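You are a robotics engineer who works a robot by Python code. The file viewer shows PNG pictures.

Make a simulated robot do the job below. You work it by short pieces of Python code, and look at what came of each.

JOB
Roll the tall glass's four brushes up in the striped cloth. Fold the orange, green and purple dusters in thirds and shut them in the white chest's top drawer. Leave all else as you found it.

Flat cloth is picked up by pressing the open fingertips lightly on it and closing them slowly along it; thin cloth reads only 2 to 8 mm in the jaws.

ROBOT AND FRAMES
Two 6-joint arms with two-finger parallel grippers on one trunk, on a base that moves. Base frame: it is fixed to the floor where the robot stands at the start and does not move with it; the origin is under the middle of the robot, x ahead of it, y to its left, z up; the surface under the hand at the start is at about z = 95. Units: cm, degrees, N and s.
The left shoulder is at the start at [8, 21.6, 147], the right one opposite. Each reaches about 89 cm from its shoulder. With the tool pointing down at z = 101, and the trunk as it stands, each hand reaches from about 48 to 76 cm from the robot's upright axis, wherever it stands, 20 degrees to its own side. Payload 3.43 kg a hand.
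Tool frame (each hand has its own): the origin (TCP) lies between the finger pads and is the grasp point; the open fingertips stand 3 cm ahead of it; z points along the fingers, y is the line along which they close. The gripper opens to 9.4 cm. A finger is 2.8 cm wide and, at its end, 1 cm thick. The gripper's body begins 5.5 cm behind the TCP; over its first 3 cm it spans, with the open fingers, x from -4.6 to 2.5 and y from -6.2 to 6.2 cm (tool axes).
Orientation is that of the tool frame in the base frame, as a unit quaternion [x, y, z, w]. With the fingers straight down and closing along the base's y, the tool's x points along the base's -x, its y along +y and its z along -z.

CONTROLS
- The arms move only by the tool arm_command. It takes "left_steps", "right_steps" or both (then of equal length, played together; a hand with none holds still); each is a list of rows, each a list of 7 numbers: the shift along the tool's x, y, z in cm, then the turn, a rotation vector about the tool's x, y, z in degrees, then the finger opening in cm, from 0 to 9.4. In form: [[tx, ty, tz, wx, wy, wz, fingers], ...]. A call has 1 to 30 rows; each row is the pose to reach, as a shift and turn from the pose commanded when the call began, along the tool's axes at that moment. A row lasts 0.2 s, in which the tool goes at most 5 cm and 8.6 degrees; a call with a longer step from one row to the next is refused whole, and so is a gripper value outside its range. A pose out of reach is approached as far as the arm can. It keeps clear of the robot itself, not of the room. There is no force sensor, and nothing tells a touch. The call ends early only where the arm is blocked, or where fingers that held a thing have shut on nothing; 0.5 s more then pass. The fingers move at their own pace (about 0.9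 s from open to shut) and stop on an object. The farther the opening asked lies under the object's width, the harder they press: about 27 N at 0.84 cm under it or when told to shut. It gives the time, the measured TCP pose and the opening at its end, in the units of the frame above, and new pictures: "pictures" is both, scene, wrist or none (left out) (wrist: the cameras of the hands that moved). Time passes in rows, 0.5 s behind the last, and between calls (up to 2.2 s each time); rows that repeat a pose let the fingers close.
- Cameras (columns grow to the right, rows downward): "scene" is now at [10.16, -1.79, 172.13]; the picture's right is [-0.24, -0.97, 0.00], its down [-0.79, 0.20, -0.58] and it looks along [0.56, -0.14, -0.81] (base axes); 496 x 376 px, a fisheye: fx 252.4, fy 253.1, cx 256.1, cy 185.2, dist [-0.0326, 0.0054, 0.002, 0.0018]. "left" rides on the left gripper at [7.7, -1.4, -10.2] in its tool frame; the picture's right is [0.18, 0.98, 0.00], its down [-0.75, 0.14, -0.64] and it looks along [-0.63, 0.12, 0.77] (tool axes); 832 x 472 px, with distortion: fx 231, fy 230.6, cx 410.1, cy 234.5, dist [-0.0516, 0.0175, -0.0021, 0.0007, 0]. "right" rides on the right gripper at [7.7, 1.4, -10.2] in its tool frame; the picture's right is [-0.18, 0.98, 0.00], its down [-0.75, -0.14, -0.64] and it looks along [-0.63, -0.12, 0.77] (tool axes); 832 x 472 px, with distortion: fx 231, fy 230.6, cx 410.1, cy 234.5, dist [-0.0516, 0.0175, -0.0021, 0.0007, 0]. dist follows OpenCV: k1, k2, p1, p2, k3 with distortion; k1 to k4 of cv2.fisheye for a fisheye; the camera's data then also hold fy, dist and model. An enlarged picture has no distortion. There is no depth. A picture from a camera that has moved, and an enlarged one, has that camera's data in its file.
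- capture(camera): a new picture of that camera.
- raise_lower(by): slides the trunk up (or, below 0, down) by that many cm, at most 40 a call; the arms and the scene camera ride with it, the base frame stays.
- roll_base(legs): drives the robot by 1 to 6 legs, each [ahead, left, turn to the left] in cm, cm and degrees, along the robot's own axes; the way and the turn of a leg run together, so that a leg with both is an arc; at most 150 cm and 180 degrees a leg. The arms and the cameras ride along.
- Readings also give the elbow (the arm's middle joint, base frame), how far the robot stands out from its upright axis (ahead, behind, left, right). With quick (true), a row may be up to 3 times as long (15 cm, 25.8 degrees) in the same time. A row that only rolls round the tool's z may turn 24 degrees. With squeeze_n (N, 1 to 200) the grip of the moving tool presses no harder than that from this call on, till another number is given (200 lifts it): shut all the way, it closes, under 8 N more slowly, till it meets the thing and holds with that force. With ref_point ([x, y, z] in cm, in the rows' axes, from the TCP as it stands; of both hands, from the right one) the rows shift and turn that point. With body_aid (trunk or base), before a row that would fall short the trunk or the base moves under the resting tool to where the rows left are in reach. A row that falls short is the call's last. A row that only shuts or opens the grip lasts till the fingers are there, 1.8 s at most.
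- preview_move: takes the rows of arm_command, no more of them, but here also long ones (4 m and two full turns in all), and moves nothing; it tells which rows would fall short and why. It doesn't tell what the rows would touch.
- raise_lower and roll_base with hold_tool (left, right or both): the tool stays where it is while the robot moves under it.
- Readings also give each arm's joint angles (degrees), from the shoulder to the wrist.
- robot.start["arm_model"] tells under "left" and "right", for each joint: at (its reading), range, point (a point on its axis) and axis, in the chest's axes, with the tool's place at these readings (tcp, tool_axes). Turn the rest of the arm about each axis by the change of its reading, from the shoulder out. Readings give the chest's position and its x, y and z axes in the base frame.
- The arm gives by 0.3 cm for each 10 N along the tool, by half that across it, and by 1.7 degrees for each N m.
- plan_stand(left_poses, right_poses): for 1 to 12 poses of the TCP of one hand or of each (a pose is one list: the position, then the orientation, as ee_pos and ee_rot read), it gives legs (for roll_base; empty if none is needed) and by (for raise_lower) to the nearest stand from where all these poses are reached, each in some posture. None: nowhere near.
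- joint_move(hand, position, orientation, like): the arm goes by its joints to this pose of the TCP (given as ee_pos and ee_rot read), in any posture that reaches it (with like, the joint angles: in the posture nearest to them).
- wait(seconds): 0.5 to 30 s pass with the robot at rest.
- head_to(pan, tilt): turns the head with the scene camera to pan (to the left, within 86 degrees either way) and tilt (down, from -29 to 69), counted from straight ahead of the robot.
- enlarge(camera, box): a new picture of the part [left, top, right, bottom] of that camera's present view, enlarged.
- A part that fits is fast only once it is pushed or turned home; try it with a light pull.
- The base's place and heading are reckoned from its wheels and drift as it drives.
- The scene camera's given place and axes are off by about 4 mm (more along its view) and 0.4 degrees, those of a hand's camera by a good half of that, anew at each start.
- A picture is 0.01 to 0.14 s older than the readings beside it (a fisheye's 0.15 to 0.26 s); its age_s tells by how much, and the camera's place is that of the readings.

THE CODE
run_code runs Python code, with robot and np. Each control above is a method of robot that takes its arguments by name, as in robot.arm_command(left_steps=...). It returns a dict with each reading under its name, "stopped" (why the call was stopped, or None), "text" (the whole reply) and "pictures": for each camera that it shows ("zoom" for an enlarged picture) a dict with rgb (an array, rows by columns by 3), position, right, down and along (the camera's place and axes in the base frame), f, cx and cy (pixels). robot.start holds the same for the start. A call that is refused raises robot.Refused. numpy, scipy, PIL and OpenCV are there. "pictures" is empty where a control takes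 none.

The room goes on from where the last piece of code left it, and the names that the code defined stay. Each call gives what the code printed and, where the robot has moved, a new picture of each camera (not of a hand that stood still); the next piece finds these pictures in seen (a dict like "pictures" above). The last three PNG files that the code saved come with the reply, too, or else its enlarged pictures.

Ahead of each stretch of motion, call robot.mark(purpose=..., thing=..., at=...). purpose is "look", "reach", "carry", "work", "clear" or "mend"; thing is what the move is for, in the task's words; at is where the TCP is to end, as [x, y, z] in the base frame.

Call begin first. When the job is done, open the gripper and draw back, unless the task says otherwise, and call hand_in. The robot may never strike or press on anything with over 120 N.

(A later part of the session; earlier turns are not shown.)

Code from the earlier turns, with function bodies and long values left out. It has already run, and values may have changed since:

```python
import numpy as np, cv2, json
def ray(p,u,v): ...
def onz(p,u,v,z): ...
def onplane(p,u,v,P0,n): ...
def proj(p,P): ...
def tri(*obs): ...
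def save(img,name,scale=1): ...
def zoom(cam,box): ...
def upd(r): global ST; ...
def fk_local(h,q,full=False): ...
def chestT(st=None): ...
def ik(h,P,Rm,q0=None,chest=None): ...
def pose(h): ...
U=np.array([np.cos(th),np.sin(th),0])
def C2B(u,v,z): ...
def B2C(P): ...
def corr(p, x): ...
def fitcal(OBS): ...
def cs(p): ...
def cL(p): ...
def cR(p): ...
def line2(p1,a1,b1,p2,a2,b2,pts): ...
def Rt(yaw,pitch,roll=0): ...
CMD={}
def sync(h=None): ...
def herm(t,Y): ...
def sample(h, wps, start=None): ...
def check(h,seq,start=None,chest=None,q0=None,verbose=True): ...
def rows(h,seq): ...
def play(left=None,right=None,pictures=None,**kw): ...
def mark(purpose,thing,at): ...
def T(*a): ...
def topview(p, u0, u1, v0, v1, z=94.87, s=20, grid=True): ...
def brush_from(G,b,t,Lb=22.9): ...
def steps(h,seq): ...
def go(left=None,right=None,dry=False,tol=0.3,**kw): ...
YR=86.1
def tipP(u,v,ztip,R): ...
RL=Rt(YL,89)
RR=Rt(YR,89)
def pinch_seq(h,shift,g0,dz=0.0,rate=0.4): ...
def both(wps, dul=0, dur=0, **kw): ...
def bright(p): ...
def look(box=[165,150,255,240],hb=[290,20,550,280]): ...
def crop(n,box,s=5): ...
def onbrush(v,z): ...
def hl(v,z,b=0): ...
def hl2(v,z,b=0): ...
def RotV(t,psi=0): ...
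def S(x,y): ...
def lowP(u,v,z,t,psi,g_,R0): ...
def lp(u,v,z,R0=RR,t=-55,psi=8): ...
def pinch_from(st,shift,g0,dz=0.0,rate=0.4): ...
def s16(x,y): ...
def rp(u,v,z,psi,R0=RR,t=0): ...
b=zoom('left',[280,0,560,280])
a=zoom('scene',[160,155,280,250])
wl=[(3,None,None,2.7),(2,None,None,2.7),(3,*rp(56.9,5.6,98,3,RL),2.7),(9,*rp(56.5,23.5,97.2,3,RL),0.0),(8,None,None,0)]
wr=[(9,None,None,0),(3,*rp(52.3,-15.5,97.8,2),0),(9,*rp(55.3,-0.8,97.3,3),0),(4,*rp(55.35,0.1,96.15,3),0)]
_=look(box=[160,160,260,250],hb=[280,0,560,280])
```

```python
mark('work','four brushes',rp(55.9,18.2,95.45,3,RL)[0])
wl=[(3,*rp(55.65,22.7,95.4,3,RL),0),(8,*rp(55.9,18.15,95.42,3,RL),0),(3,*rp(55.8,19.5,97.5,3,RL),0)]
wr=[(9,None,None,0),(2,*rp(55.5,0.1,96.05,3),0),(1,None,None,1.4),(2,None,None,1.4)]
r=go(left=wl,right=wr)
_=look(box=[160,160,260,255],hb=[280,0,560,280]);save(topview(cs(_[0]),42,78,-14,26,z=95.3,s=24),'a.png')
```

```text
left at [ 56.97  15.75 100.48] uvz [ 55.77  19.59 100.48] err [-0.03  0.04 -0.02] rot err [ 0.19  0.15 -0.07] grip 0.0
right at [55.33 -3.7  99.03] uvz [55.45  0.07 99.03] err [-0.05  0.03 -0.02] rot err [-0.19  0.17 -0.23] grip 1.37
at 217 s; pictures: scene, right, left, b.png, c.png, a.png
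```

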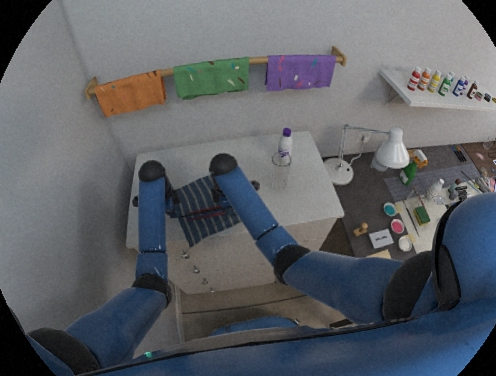

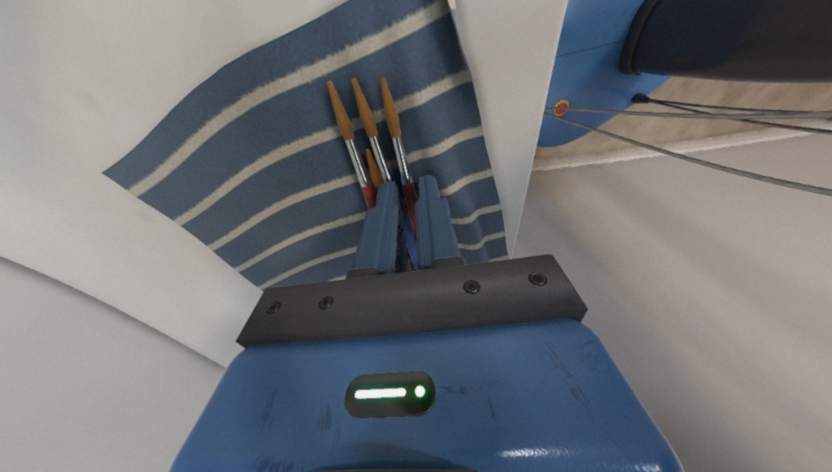

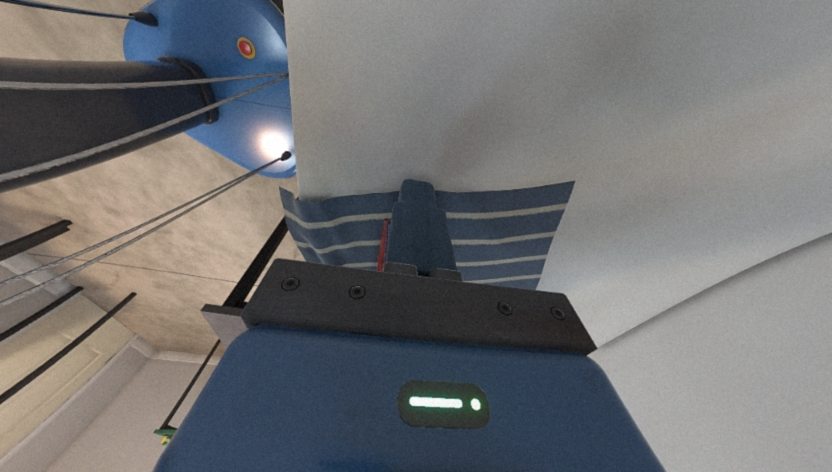

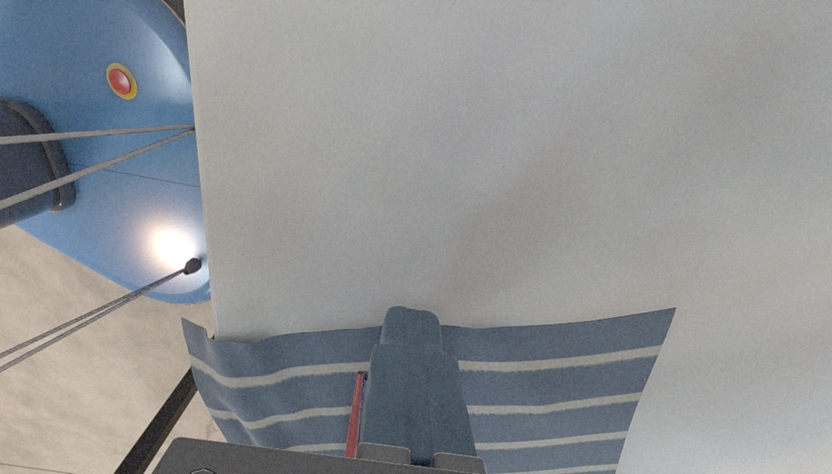

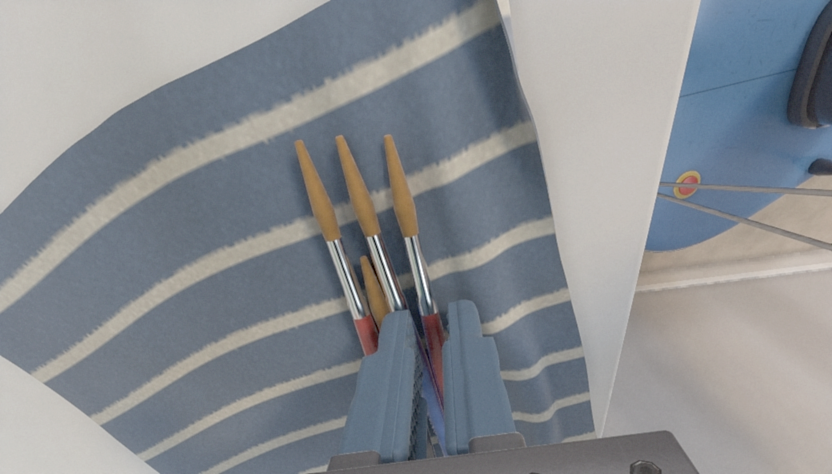

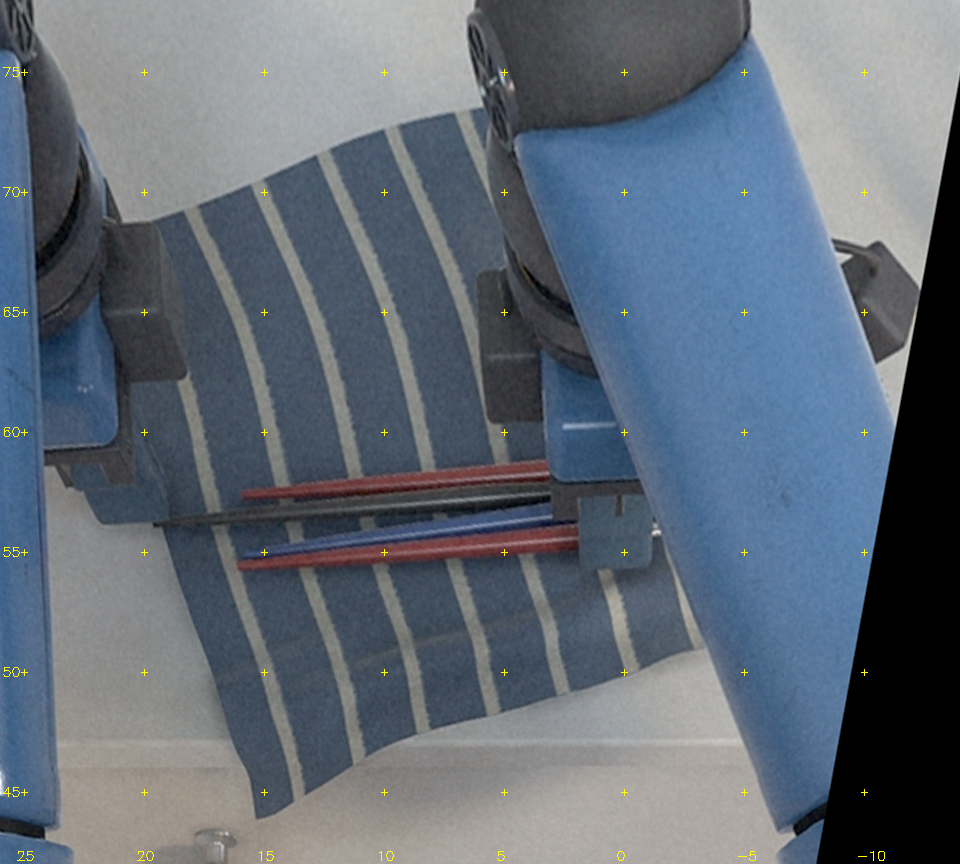

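```python
mark('work','four brushes',rp(56.1,3.3,95.36,6)[0])
wr=[(3,*rp(55.6,0.4,97.3,3),1.6),(4,*rp(56.8,3.3,97.0,5),5.6),(3,*rp(56.8,3.3,95.36,5),5.6),(9,*rp(56.15,3.3,95.36,6),2.4),(3,None,None,2.4)]
wl=[(10,*rp(46,19,100.5,15,RL,-35),2.6),(12,None,None,2.6)]
r=go(left=wl,right=wr,squeeze_n=6)
_=look(box=[160,160,260,255],hb=[280,0,560,280]);save(topview(cs(_[0]),42,78,-14,26,z=95.3,s=24),'a.png')
```

```text
left at [ 45.5   15.54 102.97] uvz [ 44.34  18.6  102.97] err [ 0.01 -0.01  0.01] rot err [0.06 0.3  0.13] grip 2.59
right at [56.23 -0.53 98.32] uvz [56.14  3.3  98.32] err [-0.02  0.05 -0.04] rot err [ 0.14 -0.18  0.17] grip 2.66
at 223 s; pictures: scene, right, left, b.png, c.png, a.png
```

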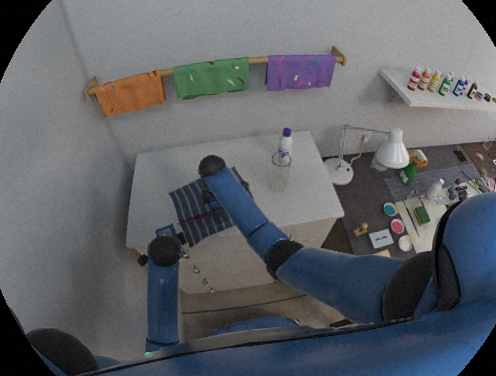

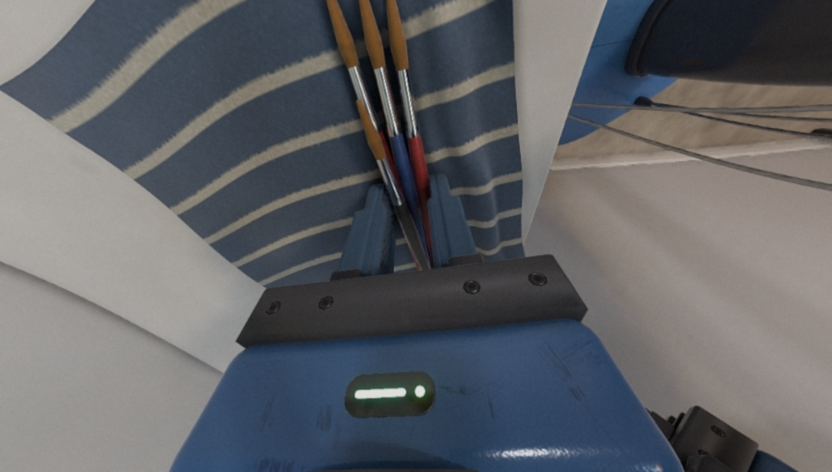

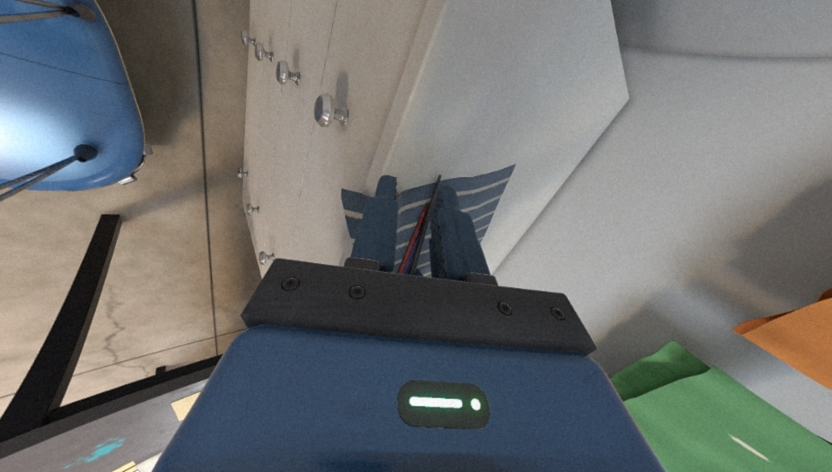

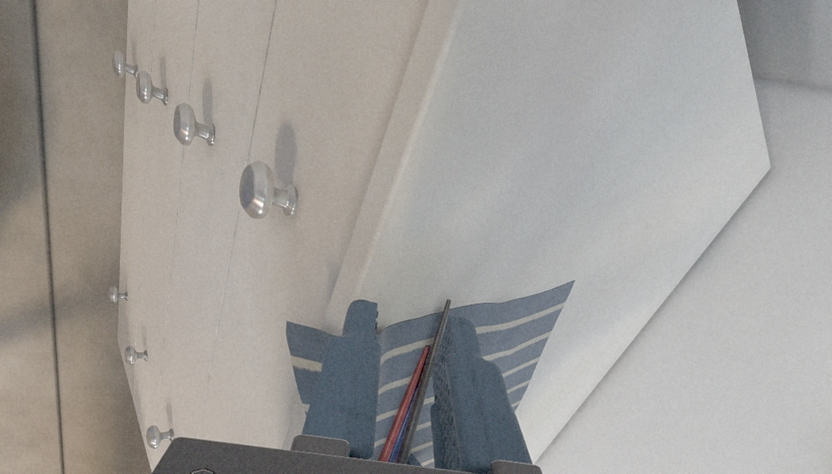

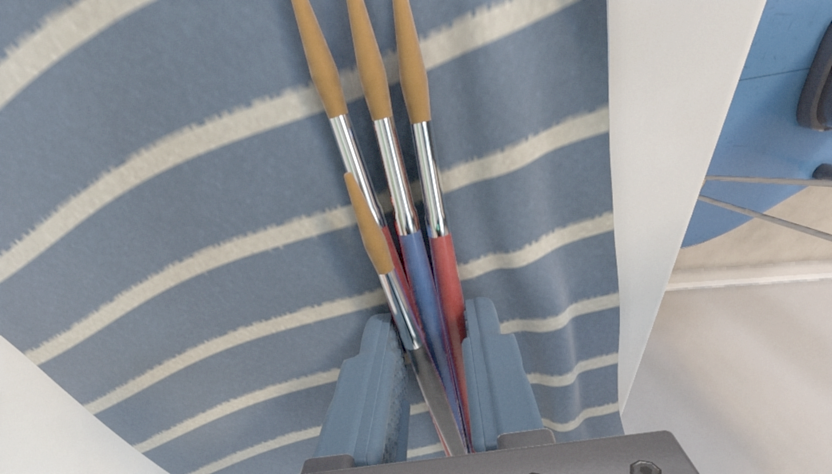

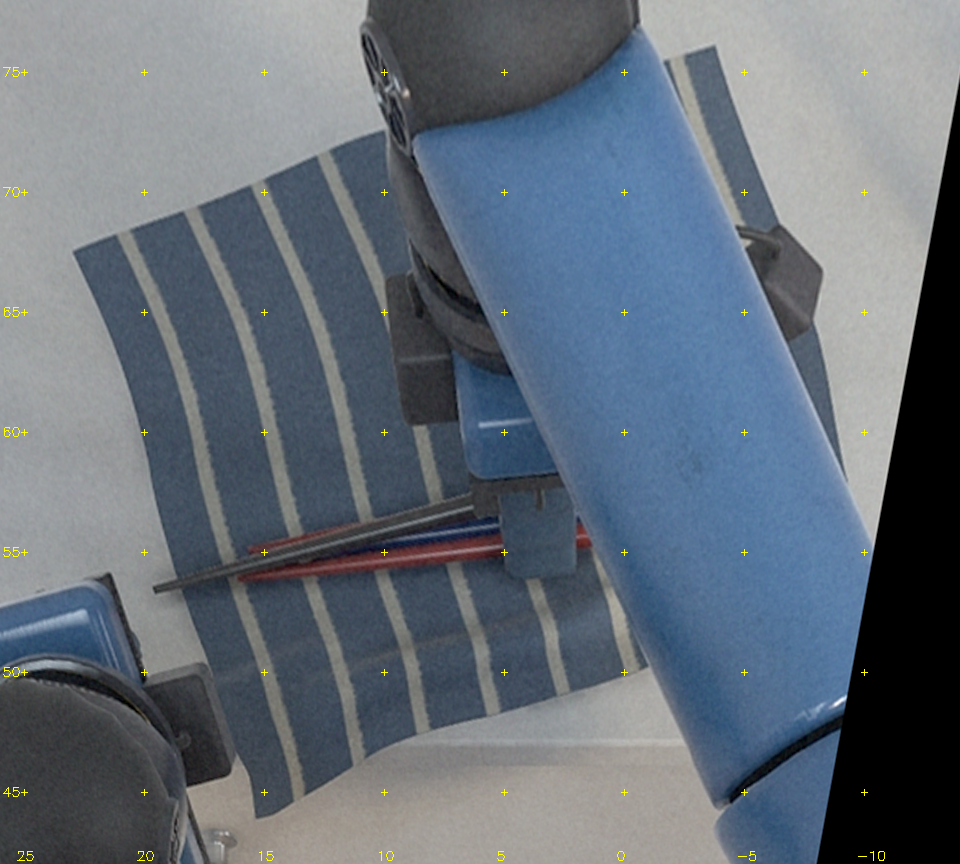

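```python
Rk=RotV(0,6)@Rt(YR,86)
mark('work','black brush',tipP(57.0,0.1,96.1,Rk))
wr=[(3,*rp(56.3,3.3,96.08,8),2.5),(3,*rp(56.8,3.3,96.08,12),1.3),(1,None,None,0),(3,None,None,0)]
r=go(right=wr,squeeze_n=12)
print(r['right_grip_width'])
if 0.4<r['right_grip_width']<1.0:
    Rk=RotV(0,6)@Rt(YR,85)
    r=go(right=[(2,*rp(56.8,3.0,96.5,11),0),(5,tipP(57.0,0.2,96.5,Rk),Rk,0),(2,tipP(57.0,0.1,96.15,Rk),None,0),(1,None,None,1.4),(2,None,None,1.4)])
_=look(box=[160,160,260,255],hb=[280,0,560,280]);save(topview(cs(_[0]),42,78,-14,26,z=95.3,s=24),'a.png')
```

```text
right at [56.83 -0.63 99.05] uvz [56.74  3.24 99.05] err [-0.07 -0.01 -0.03] rot err [ 0.14 -0.06  0.01] grip 2.66
2.66
at 232 s; pictures: scene, right, b.png, c.png, a.png
```

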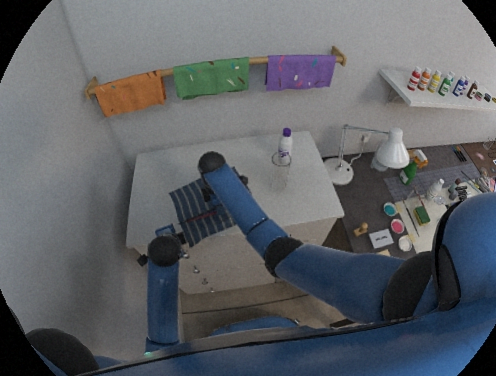

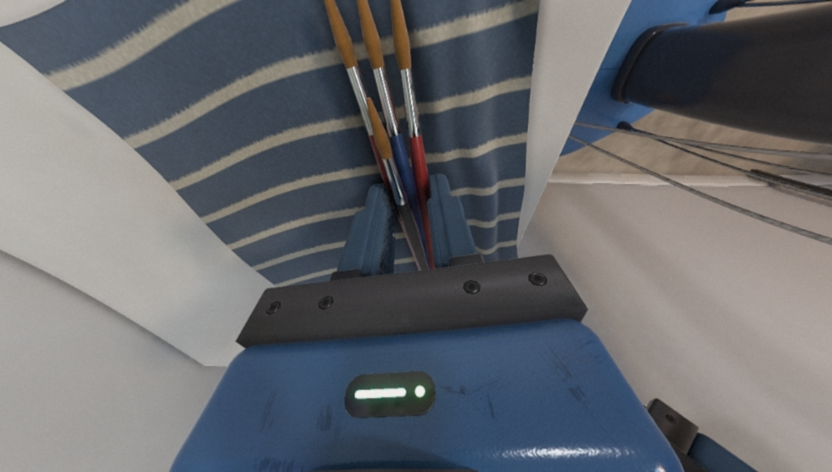

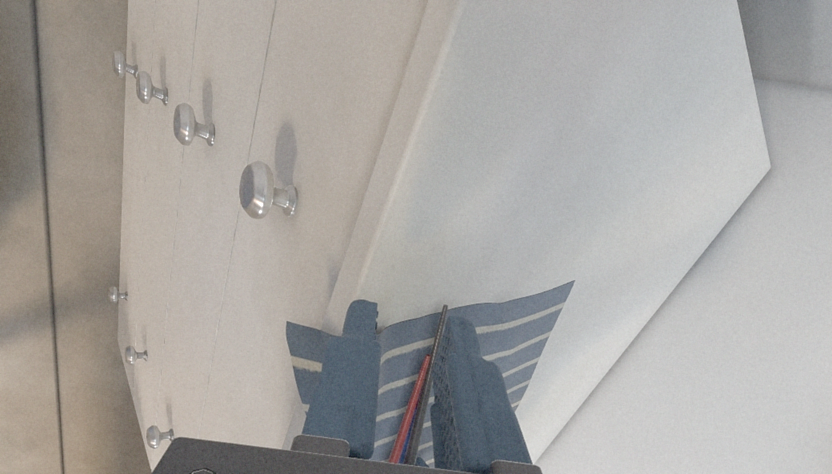

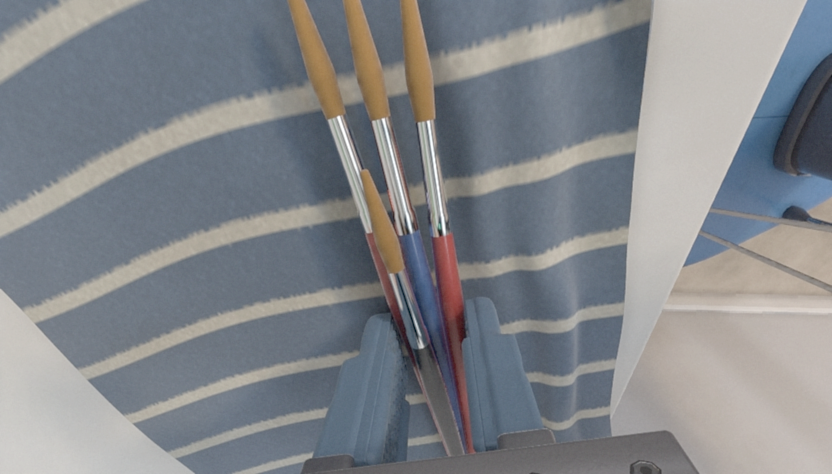

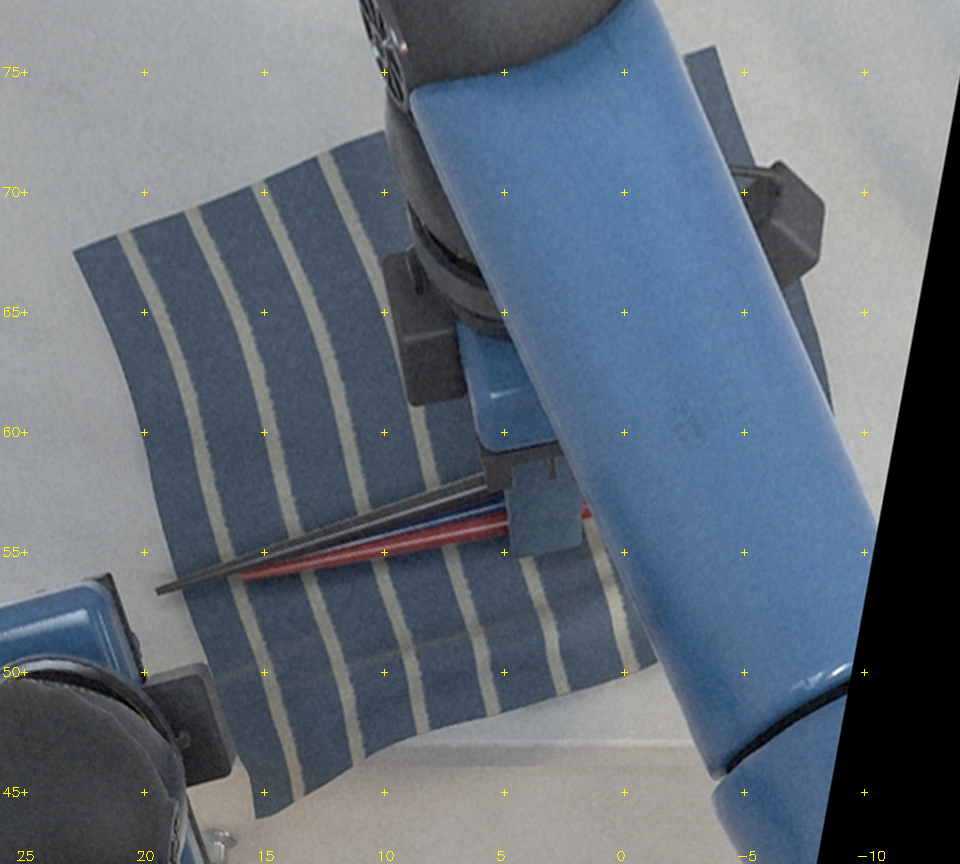

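```python
wr=[(3,*rp(56.1,3.3,95.7,4.5),0),(2,*rp(56.1,3.3,95.38,4.5),0),(1,None,None,3.1),(2,None,None,3.1),(3,*rp(56.15,3.3,96.1,6),3.1)]
r=go(right=wr)
c_=zoom('right',[280,0,560,280]);save(bright(c_),'c.png')
a=zoom('scene',[160,160,260,255]);save(topview(cs(a),42,78,-14,26,z=95.3,s=24),'a.png')
```

```text
right at [56.2  -0.56 99.09] uvz [56.11  3.26 99.09] err [-0.05  0.02 -0.01] rot err [ 0.13 -0.02  0.01] grip 3.07
at 237 s; pictures: scene, right, c.png, a.png
```

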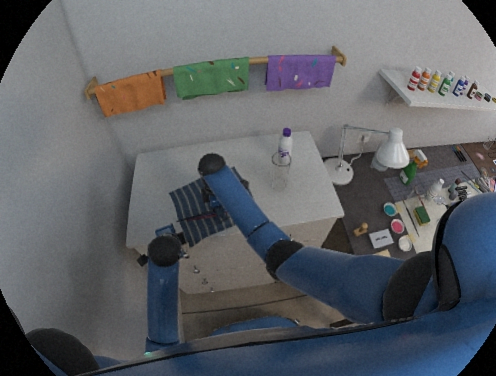

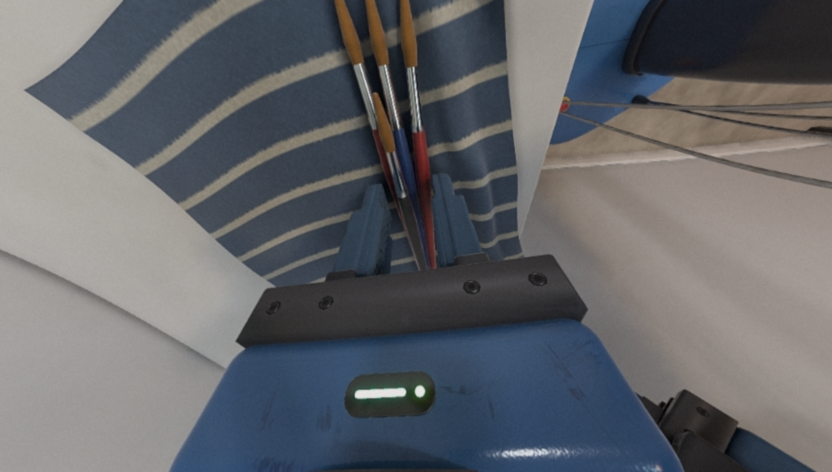

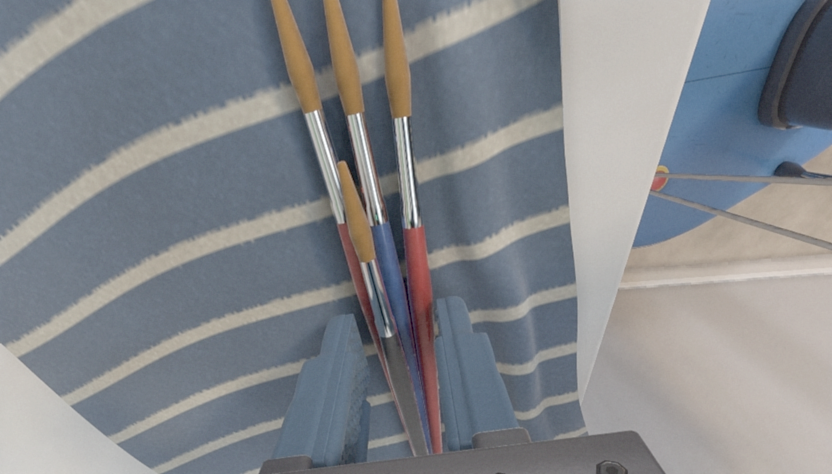

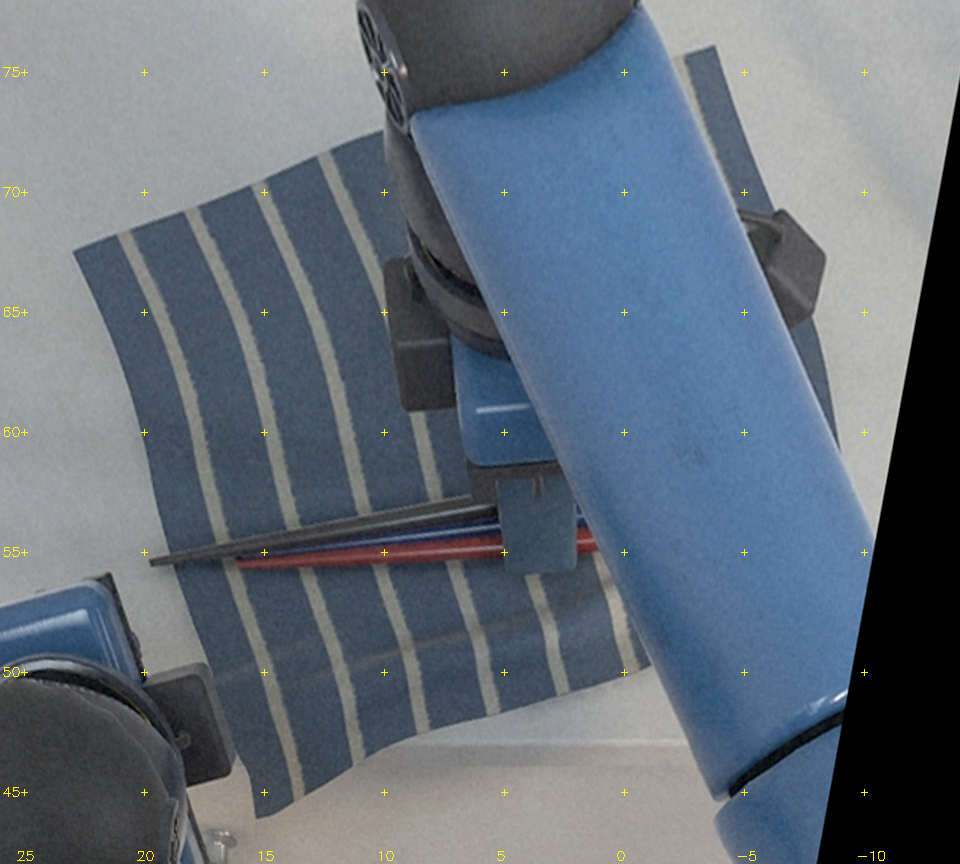

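```python
r=go(right=[(4,*rp(56.55,3.3,96.1,6.5),1.3),(1,None,None,0),(3,None,None,0)],squeeze_n=12)
if 0.4<r['right_grip_width']<1.0:
    Rk=RotV(0,5.5)@Rt(YR,87)
    r=go(right=[(2,*rp(56.58,3.0,96.3,6.5),0),(4,tipP(56.8,0.3,96.3,Rk),Rk,0),(2,tipP(56.8,0.2,96.13,Rk),None,0),(1,None,None,1.4),(2,None,None,1.4)])
_=look(box=[160,160,260,255],hb=[280,0,560,280]);save(topview(cs(_[0]),42,78,-14,26,z=95.3,s=24),'a.png')
```

```text
right at [56.61 -0.61 99.07] uvz [56.52  3.24 99.07] err [-0.04 -0.   -0.03] rot err [ 0.13  0.14 -0.09] grip 0.74
right at [56.58 -3.8  99.09] uvz [56.71  0.06 99.09] err [-0.11  0.02 -0.04] rot err [-0.   -0.13  0.18] grip 1.44
at 242 s; pictures: scene, right, b.png, c.png, a.png
```

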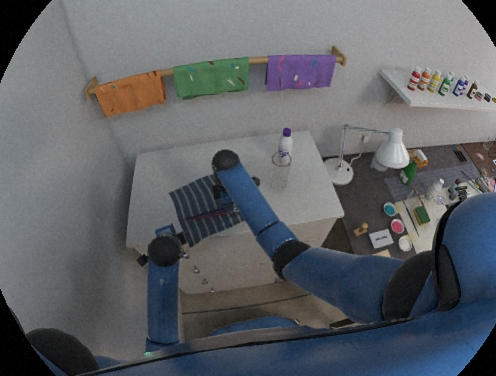

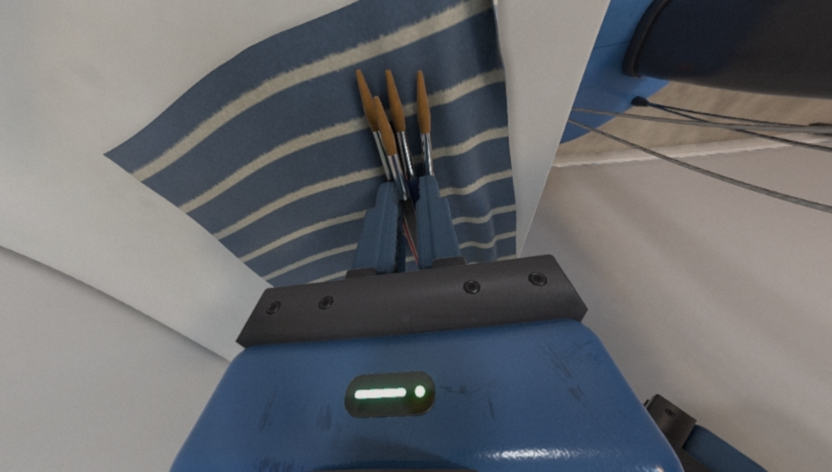

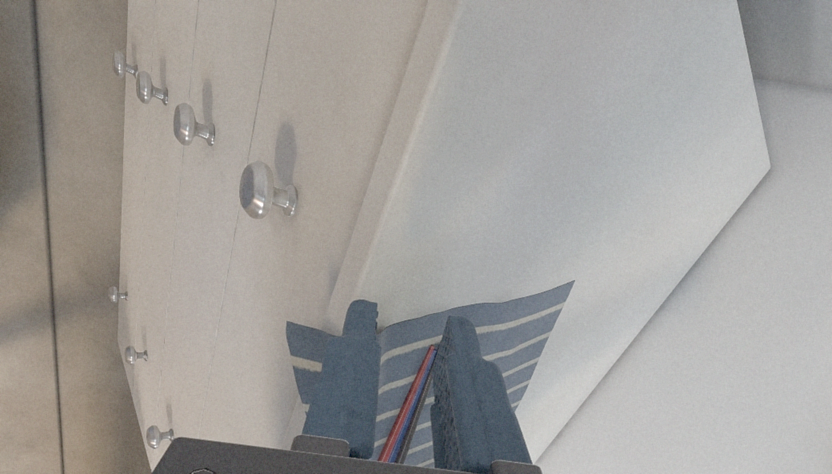

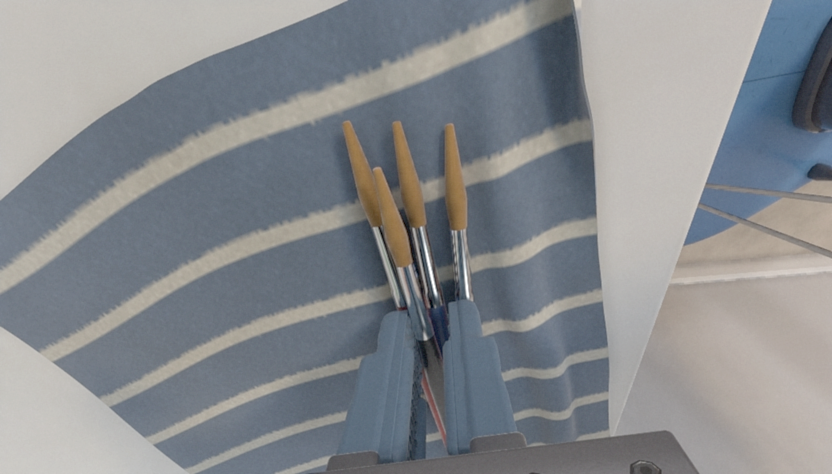

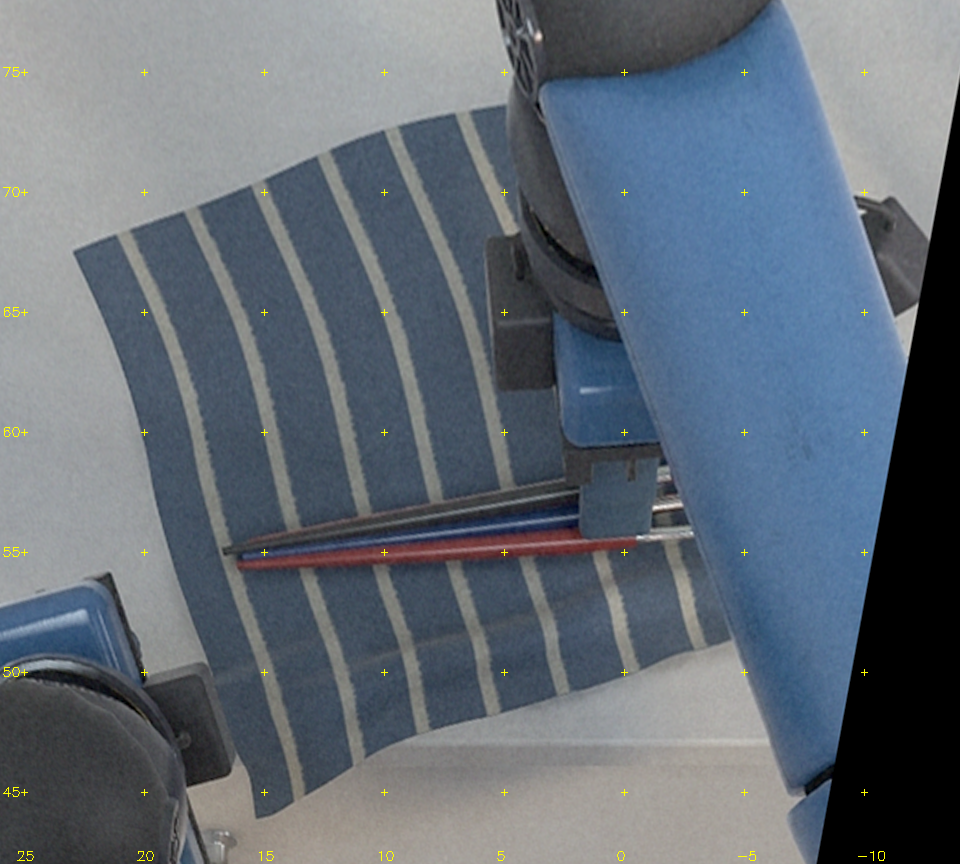

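```python
A,Bc,Cr=cs(_[0]),cL(_[1]),cR(_[2])
def tv(A,u,v,z=95.3): return (A,*proj(A,C2B(u,v,z))[0])
print('corner',T(tv(A,78-818/24,26-257/24),(Bc,287,322)))
print('stripe9',T(tv(A,78-798/24,26-298/24),(Bc,293,363)))
print('stripe8',T(tv(A,78-760/24,26-358/24),(Bc,305,407)))
print('right edge',[T(tv(A,78-y/24,26-x/24),(Cr,*q)) for x,y,q in [(698,649,(596,225)),(633,671,(602,296)),(563,694,(604,349))]])
print([B2C(onz(Cr,*q,94.95)) for q in [(592,128),(596,225),(602,296),(604,349)]])
```

```text
corner (array([44.68, 15.64, 93.82]), [0.12, 0.12])
stripe9 (array([45.13, 13.73, 94.74]), [0.13, 0.13])
stripe8 (array([46.37, 11.09, 95.4 ]), [0.08, 0.08])
right edge [(array([50.78, -3.22, 95.48]), [0.16, 0.16]), (array([49.93, -0.46, 95.37]), [0.11, 0.11]), (array([49.12,  2.45, 95.02]), [0.13, 0.13])]
[array([51.24, -6.1 , 94.95]), array([50.52, -3.18, 94.95]), array([49.7 , -0.33, 94.95]), array([49.04,  2.37, 94.95])]
at 242 s; pictures: none, as the robot has not moved
```

```python
g_=3.0
def lpl(u,v,z,t=-58,psi=12,g0=3.0): return lowP(u,v,z,t,psi,g0,RL)
ce,se=np.cos(np.radians(17)),np.sin(np.radians(17))
eu,ev=50.15+0.95*ce,-1.5+0.95*se
mark('reach','striped cloth',lpl(46.3,14.0,94.6)[0])
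wl=[(8,*lpl(42.5,13.6,93.9),g_),(4,*lpl(46.0,14.0,93.1),g_),(4,*lpl(46.4,14.1,94.6),g_)]
wr=[(3,*rp(56.5,0.1,98.6,6),1.6),(8,*rp(eu,ev,97.3,17),2.6),(5,*rp(eu,ev,95.05,17),2.6)]
go(left=wl,right=wr,dry=True)
r=go(left=wl,right=wr,squeeze_n=200)
_=look(box=[165,170,260,260],hb=[320,110,520,280])
```

```text
left n 16 step 1.6 cm 4.3 deg, ik err 0.00, joint step 8 
   qmin [-39. -23.   0. 107. -50. -80. -63.] qmax [-18. -12.   0. 124. -16. -48. -25.] end [-33. -18.   0. 109. -45. -50. -33.] 
   elbow end [  1.  26. 111.] min z elbow/wrist 111.0 107.0
right n 16 step 1.2 cm 2.0 deg, ik err 0.00, joint step 2 
   qmin [ -21.   17.    0.   77.    1. -110.  -82.] qmax [ -19.   27.    0.   91.    2. -103.  -72.] end [ -21.   17.    0.   88.    1. -106.  -82.] 
   elbow end [ 21. -16. 114.] min z elbow/wrist 114.0 119.0
left at [45.45 10.75 97.52] uvz [44.61 13.82 97.52] err [-0.06  0.03  0.06] rot err [-0.12  0.14  0.09] grip 2.89
right at [50.84 -4.7  98.14] uvz [51.04 -1.23 98.14] err [-0.03  0.04  0.09] rot err [ 0.15 -0.1   0.13] grip 2.63
at 246 s; pictures: scene, right, left, a.png, b.png, c.png
```

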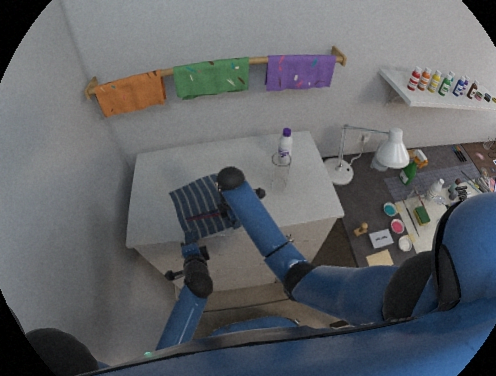

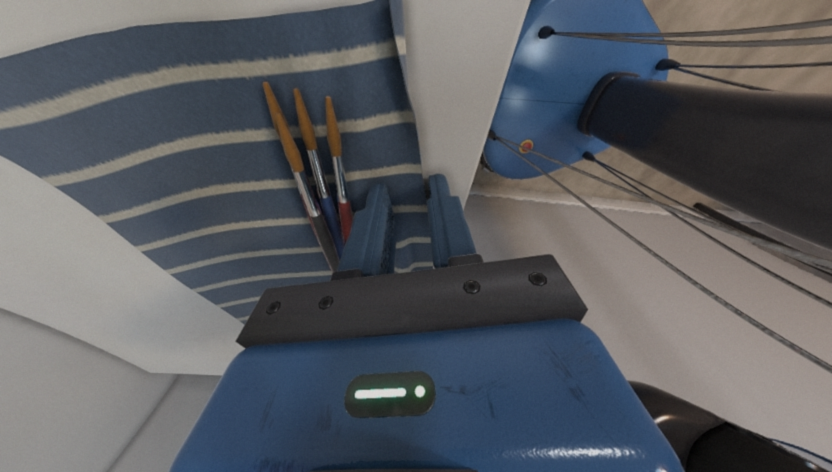

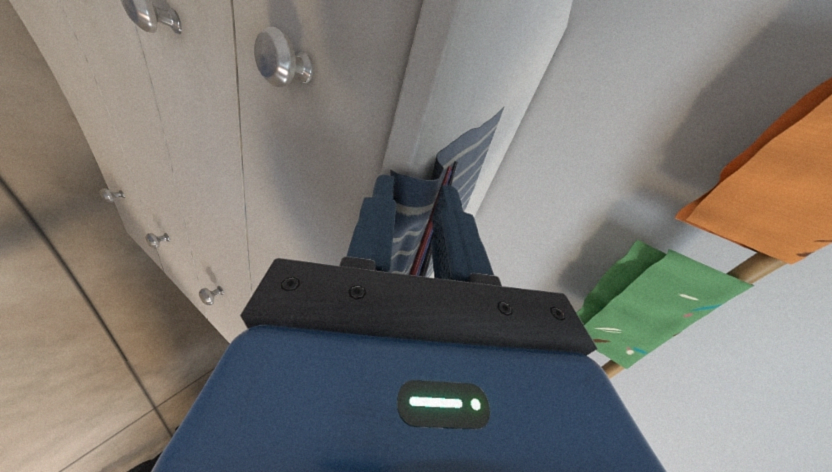

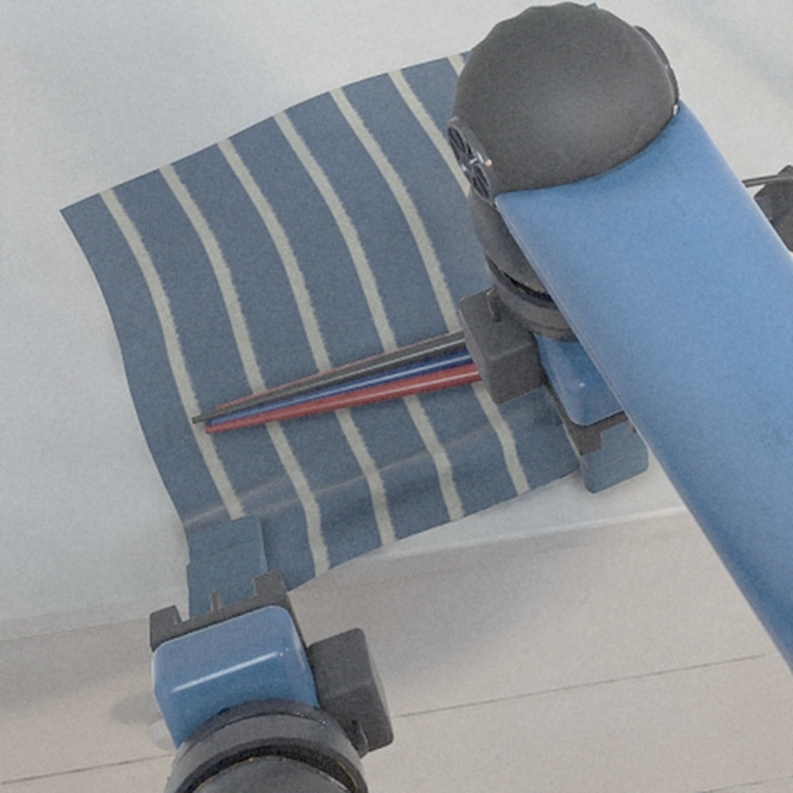

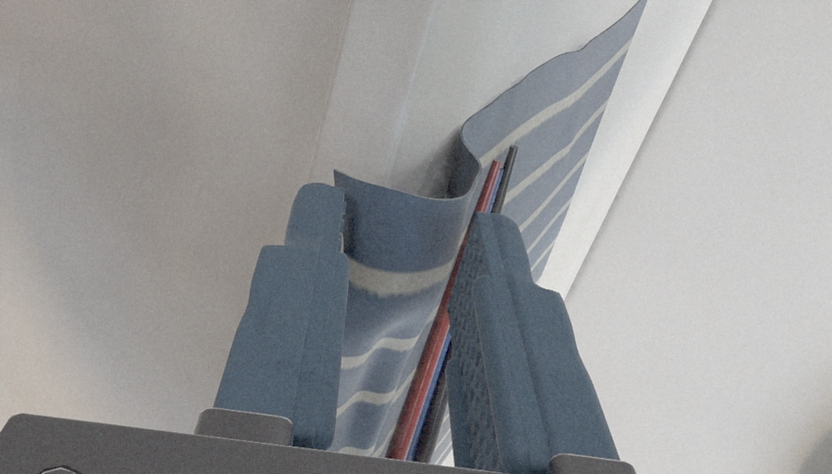

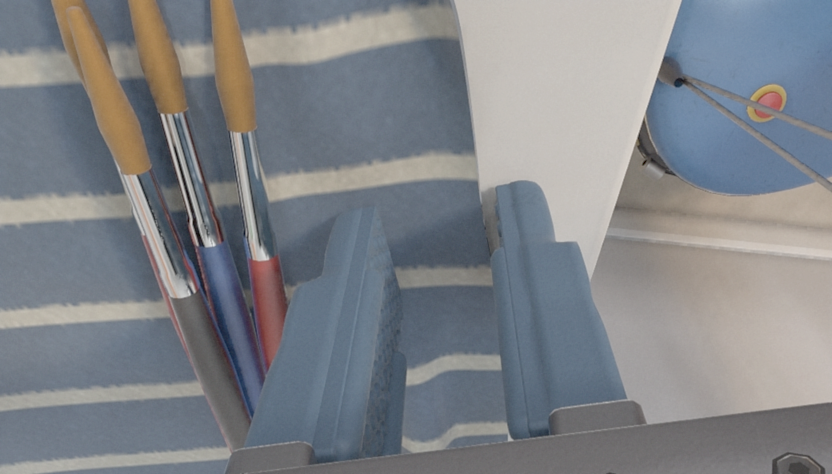

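```python
U17=RotV(0,17)@U
sr=pinch_from(CMD['right'],0.8*U17,2.6,dz=-0.05)
sl=[(CMD['left'][0]+[0,0,0.2],CMD['left'][1],g) for g in (2.4,1.8,1.3,0.6,0,0,0)]
mark('work','striped cloth',sr[-1][0])
r=play(left=sl,right=sr)
_=look(box=[165,170,260,260],hb=[320,110,520,280])
```

```text
left at [45.45 10.75 97.7 ] uvz [44.61 13.82 97.7 ] err [-0.06  0.03  0.04] rot err [-0.12  0.14  0.09] grip 0.7
right at [51.62 -4.5  98.15] uvz [51.81 -0.98 98.15] err [-0.15  0.03  0.15] rot err [ 0.15 -0.1   0.13] grip 0.18
at 248 s; pictures: scene, right, left, a.png, b.png, c.png
```

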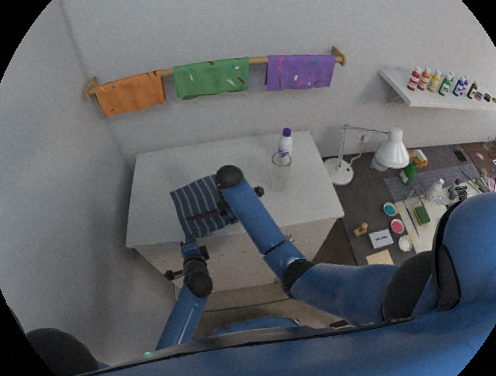

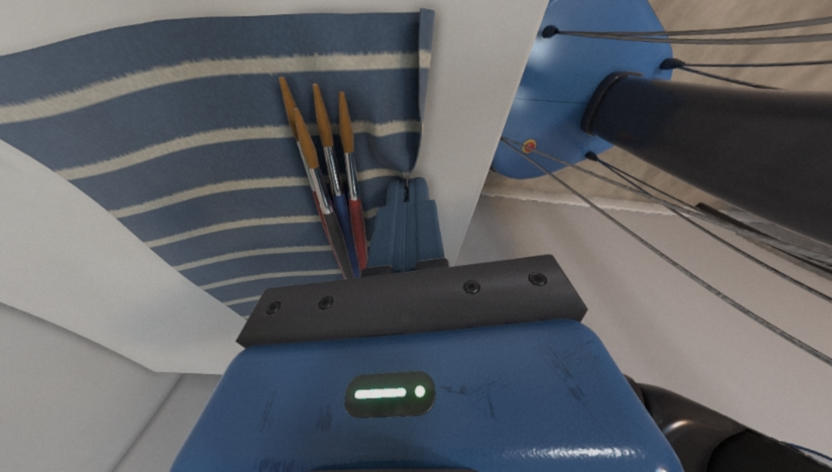

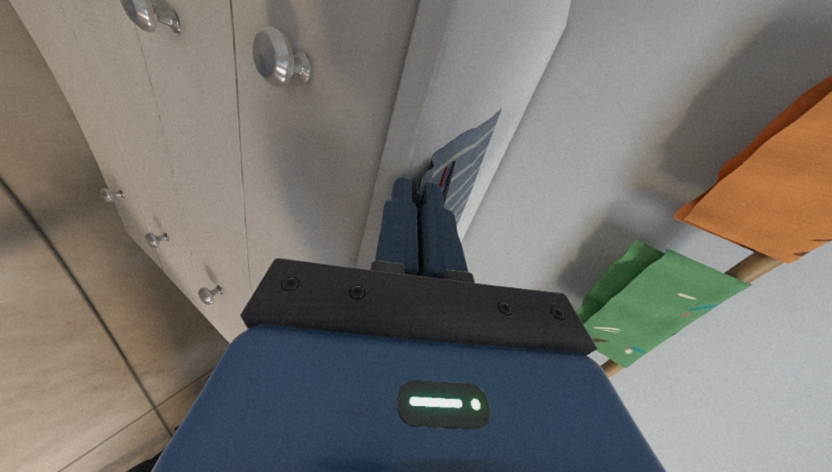

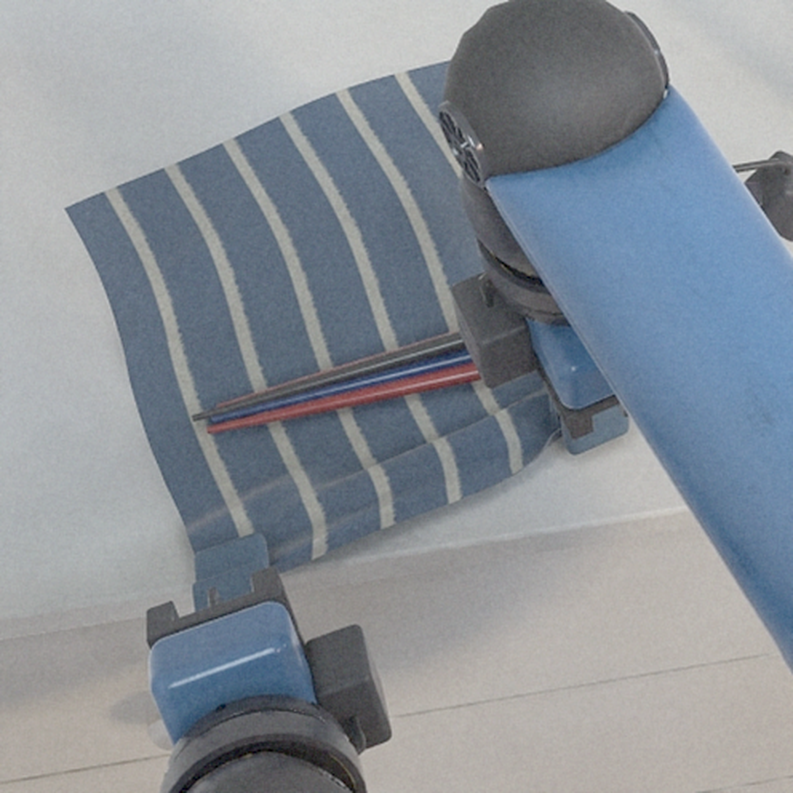

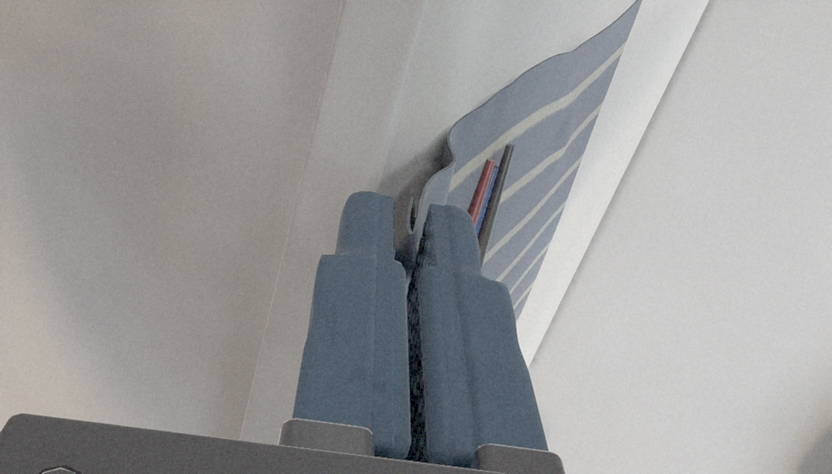

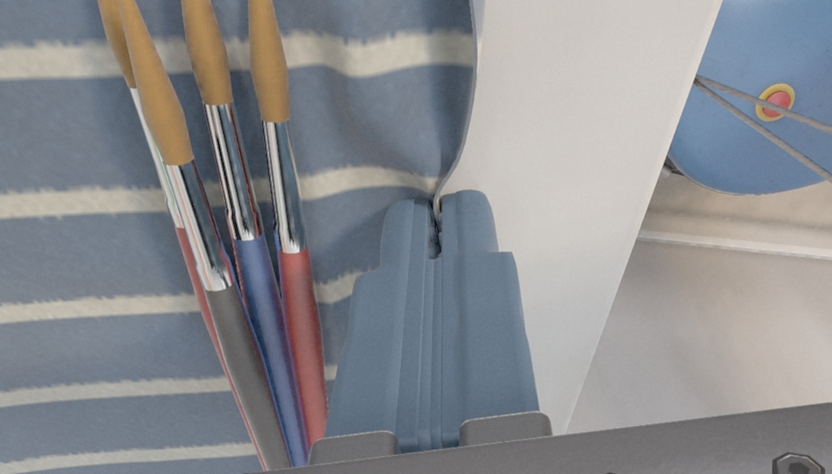

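```python
def lq(u,v,z,psi,t): return rp(u,v,z,psi,RL,t)
def rq(u,v,z,psi,t): return rp(u,v,z,psi,RR,t)
wl=[(5,*lq(49.2,14.3,99.0,10,-42),0),(5,*lq(53.8,14.6,100.6,6,-20),0),(5,*lq(57.5,14.8,99.0,3,-2),0),(4,*lq(59.3,14.9,96.6,0,8),0)]
wr=[(5,*rq(52.3,-1.0,97.2,14,0),0),(5,*rq(54.5,-0.9,98.6,9,2),0),(5,*rq(56.5,-0.7,98.3,4,5),0),(4,*rq(57.7,-0.6,97.2,1,8),0)]
mark('work','striped cloth',wl[-1][1])
r=go(left=wl,right=wr)
_=look(box=[165,160,260,250],hb=[290,20,550,280])
```

```text
left at [60.59 10.94 99.62] uvz [59.71 15.04 99.62] err [-0.01  0.08  0.05] rot err [ 0.17 -0.17  0.24] grip 0.7
right at [ 57.89  -4.52 100.18] uvz [ 58.06  -0.57 100.18] err [-0.05  0.08  0.01] rot err [ 0.1  -0.03  0.12] grip 0.18
at 252 s; pictures: scene, right, left, a.png, b.png, c.png
```

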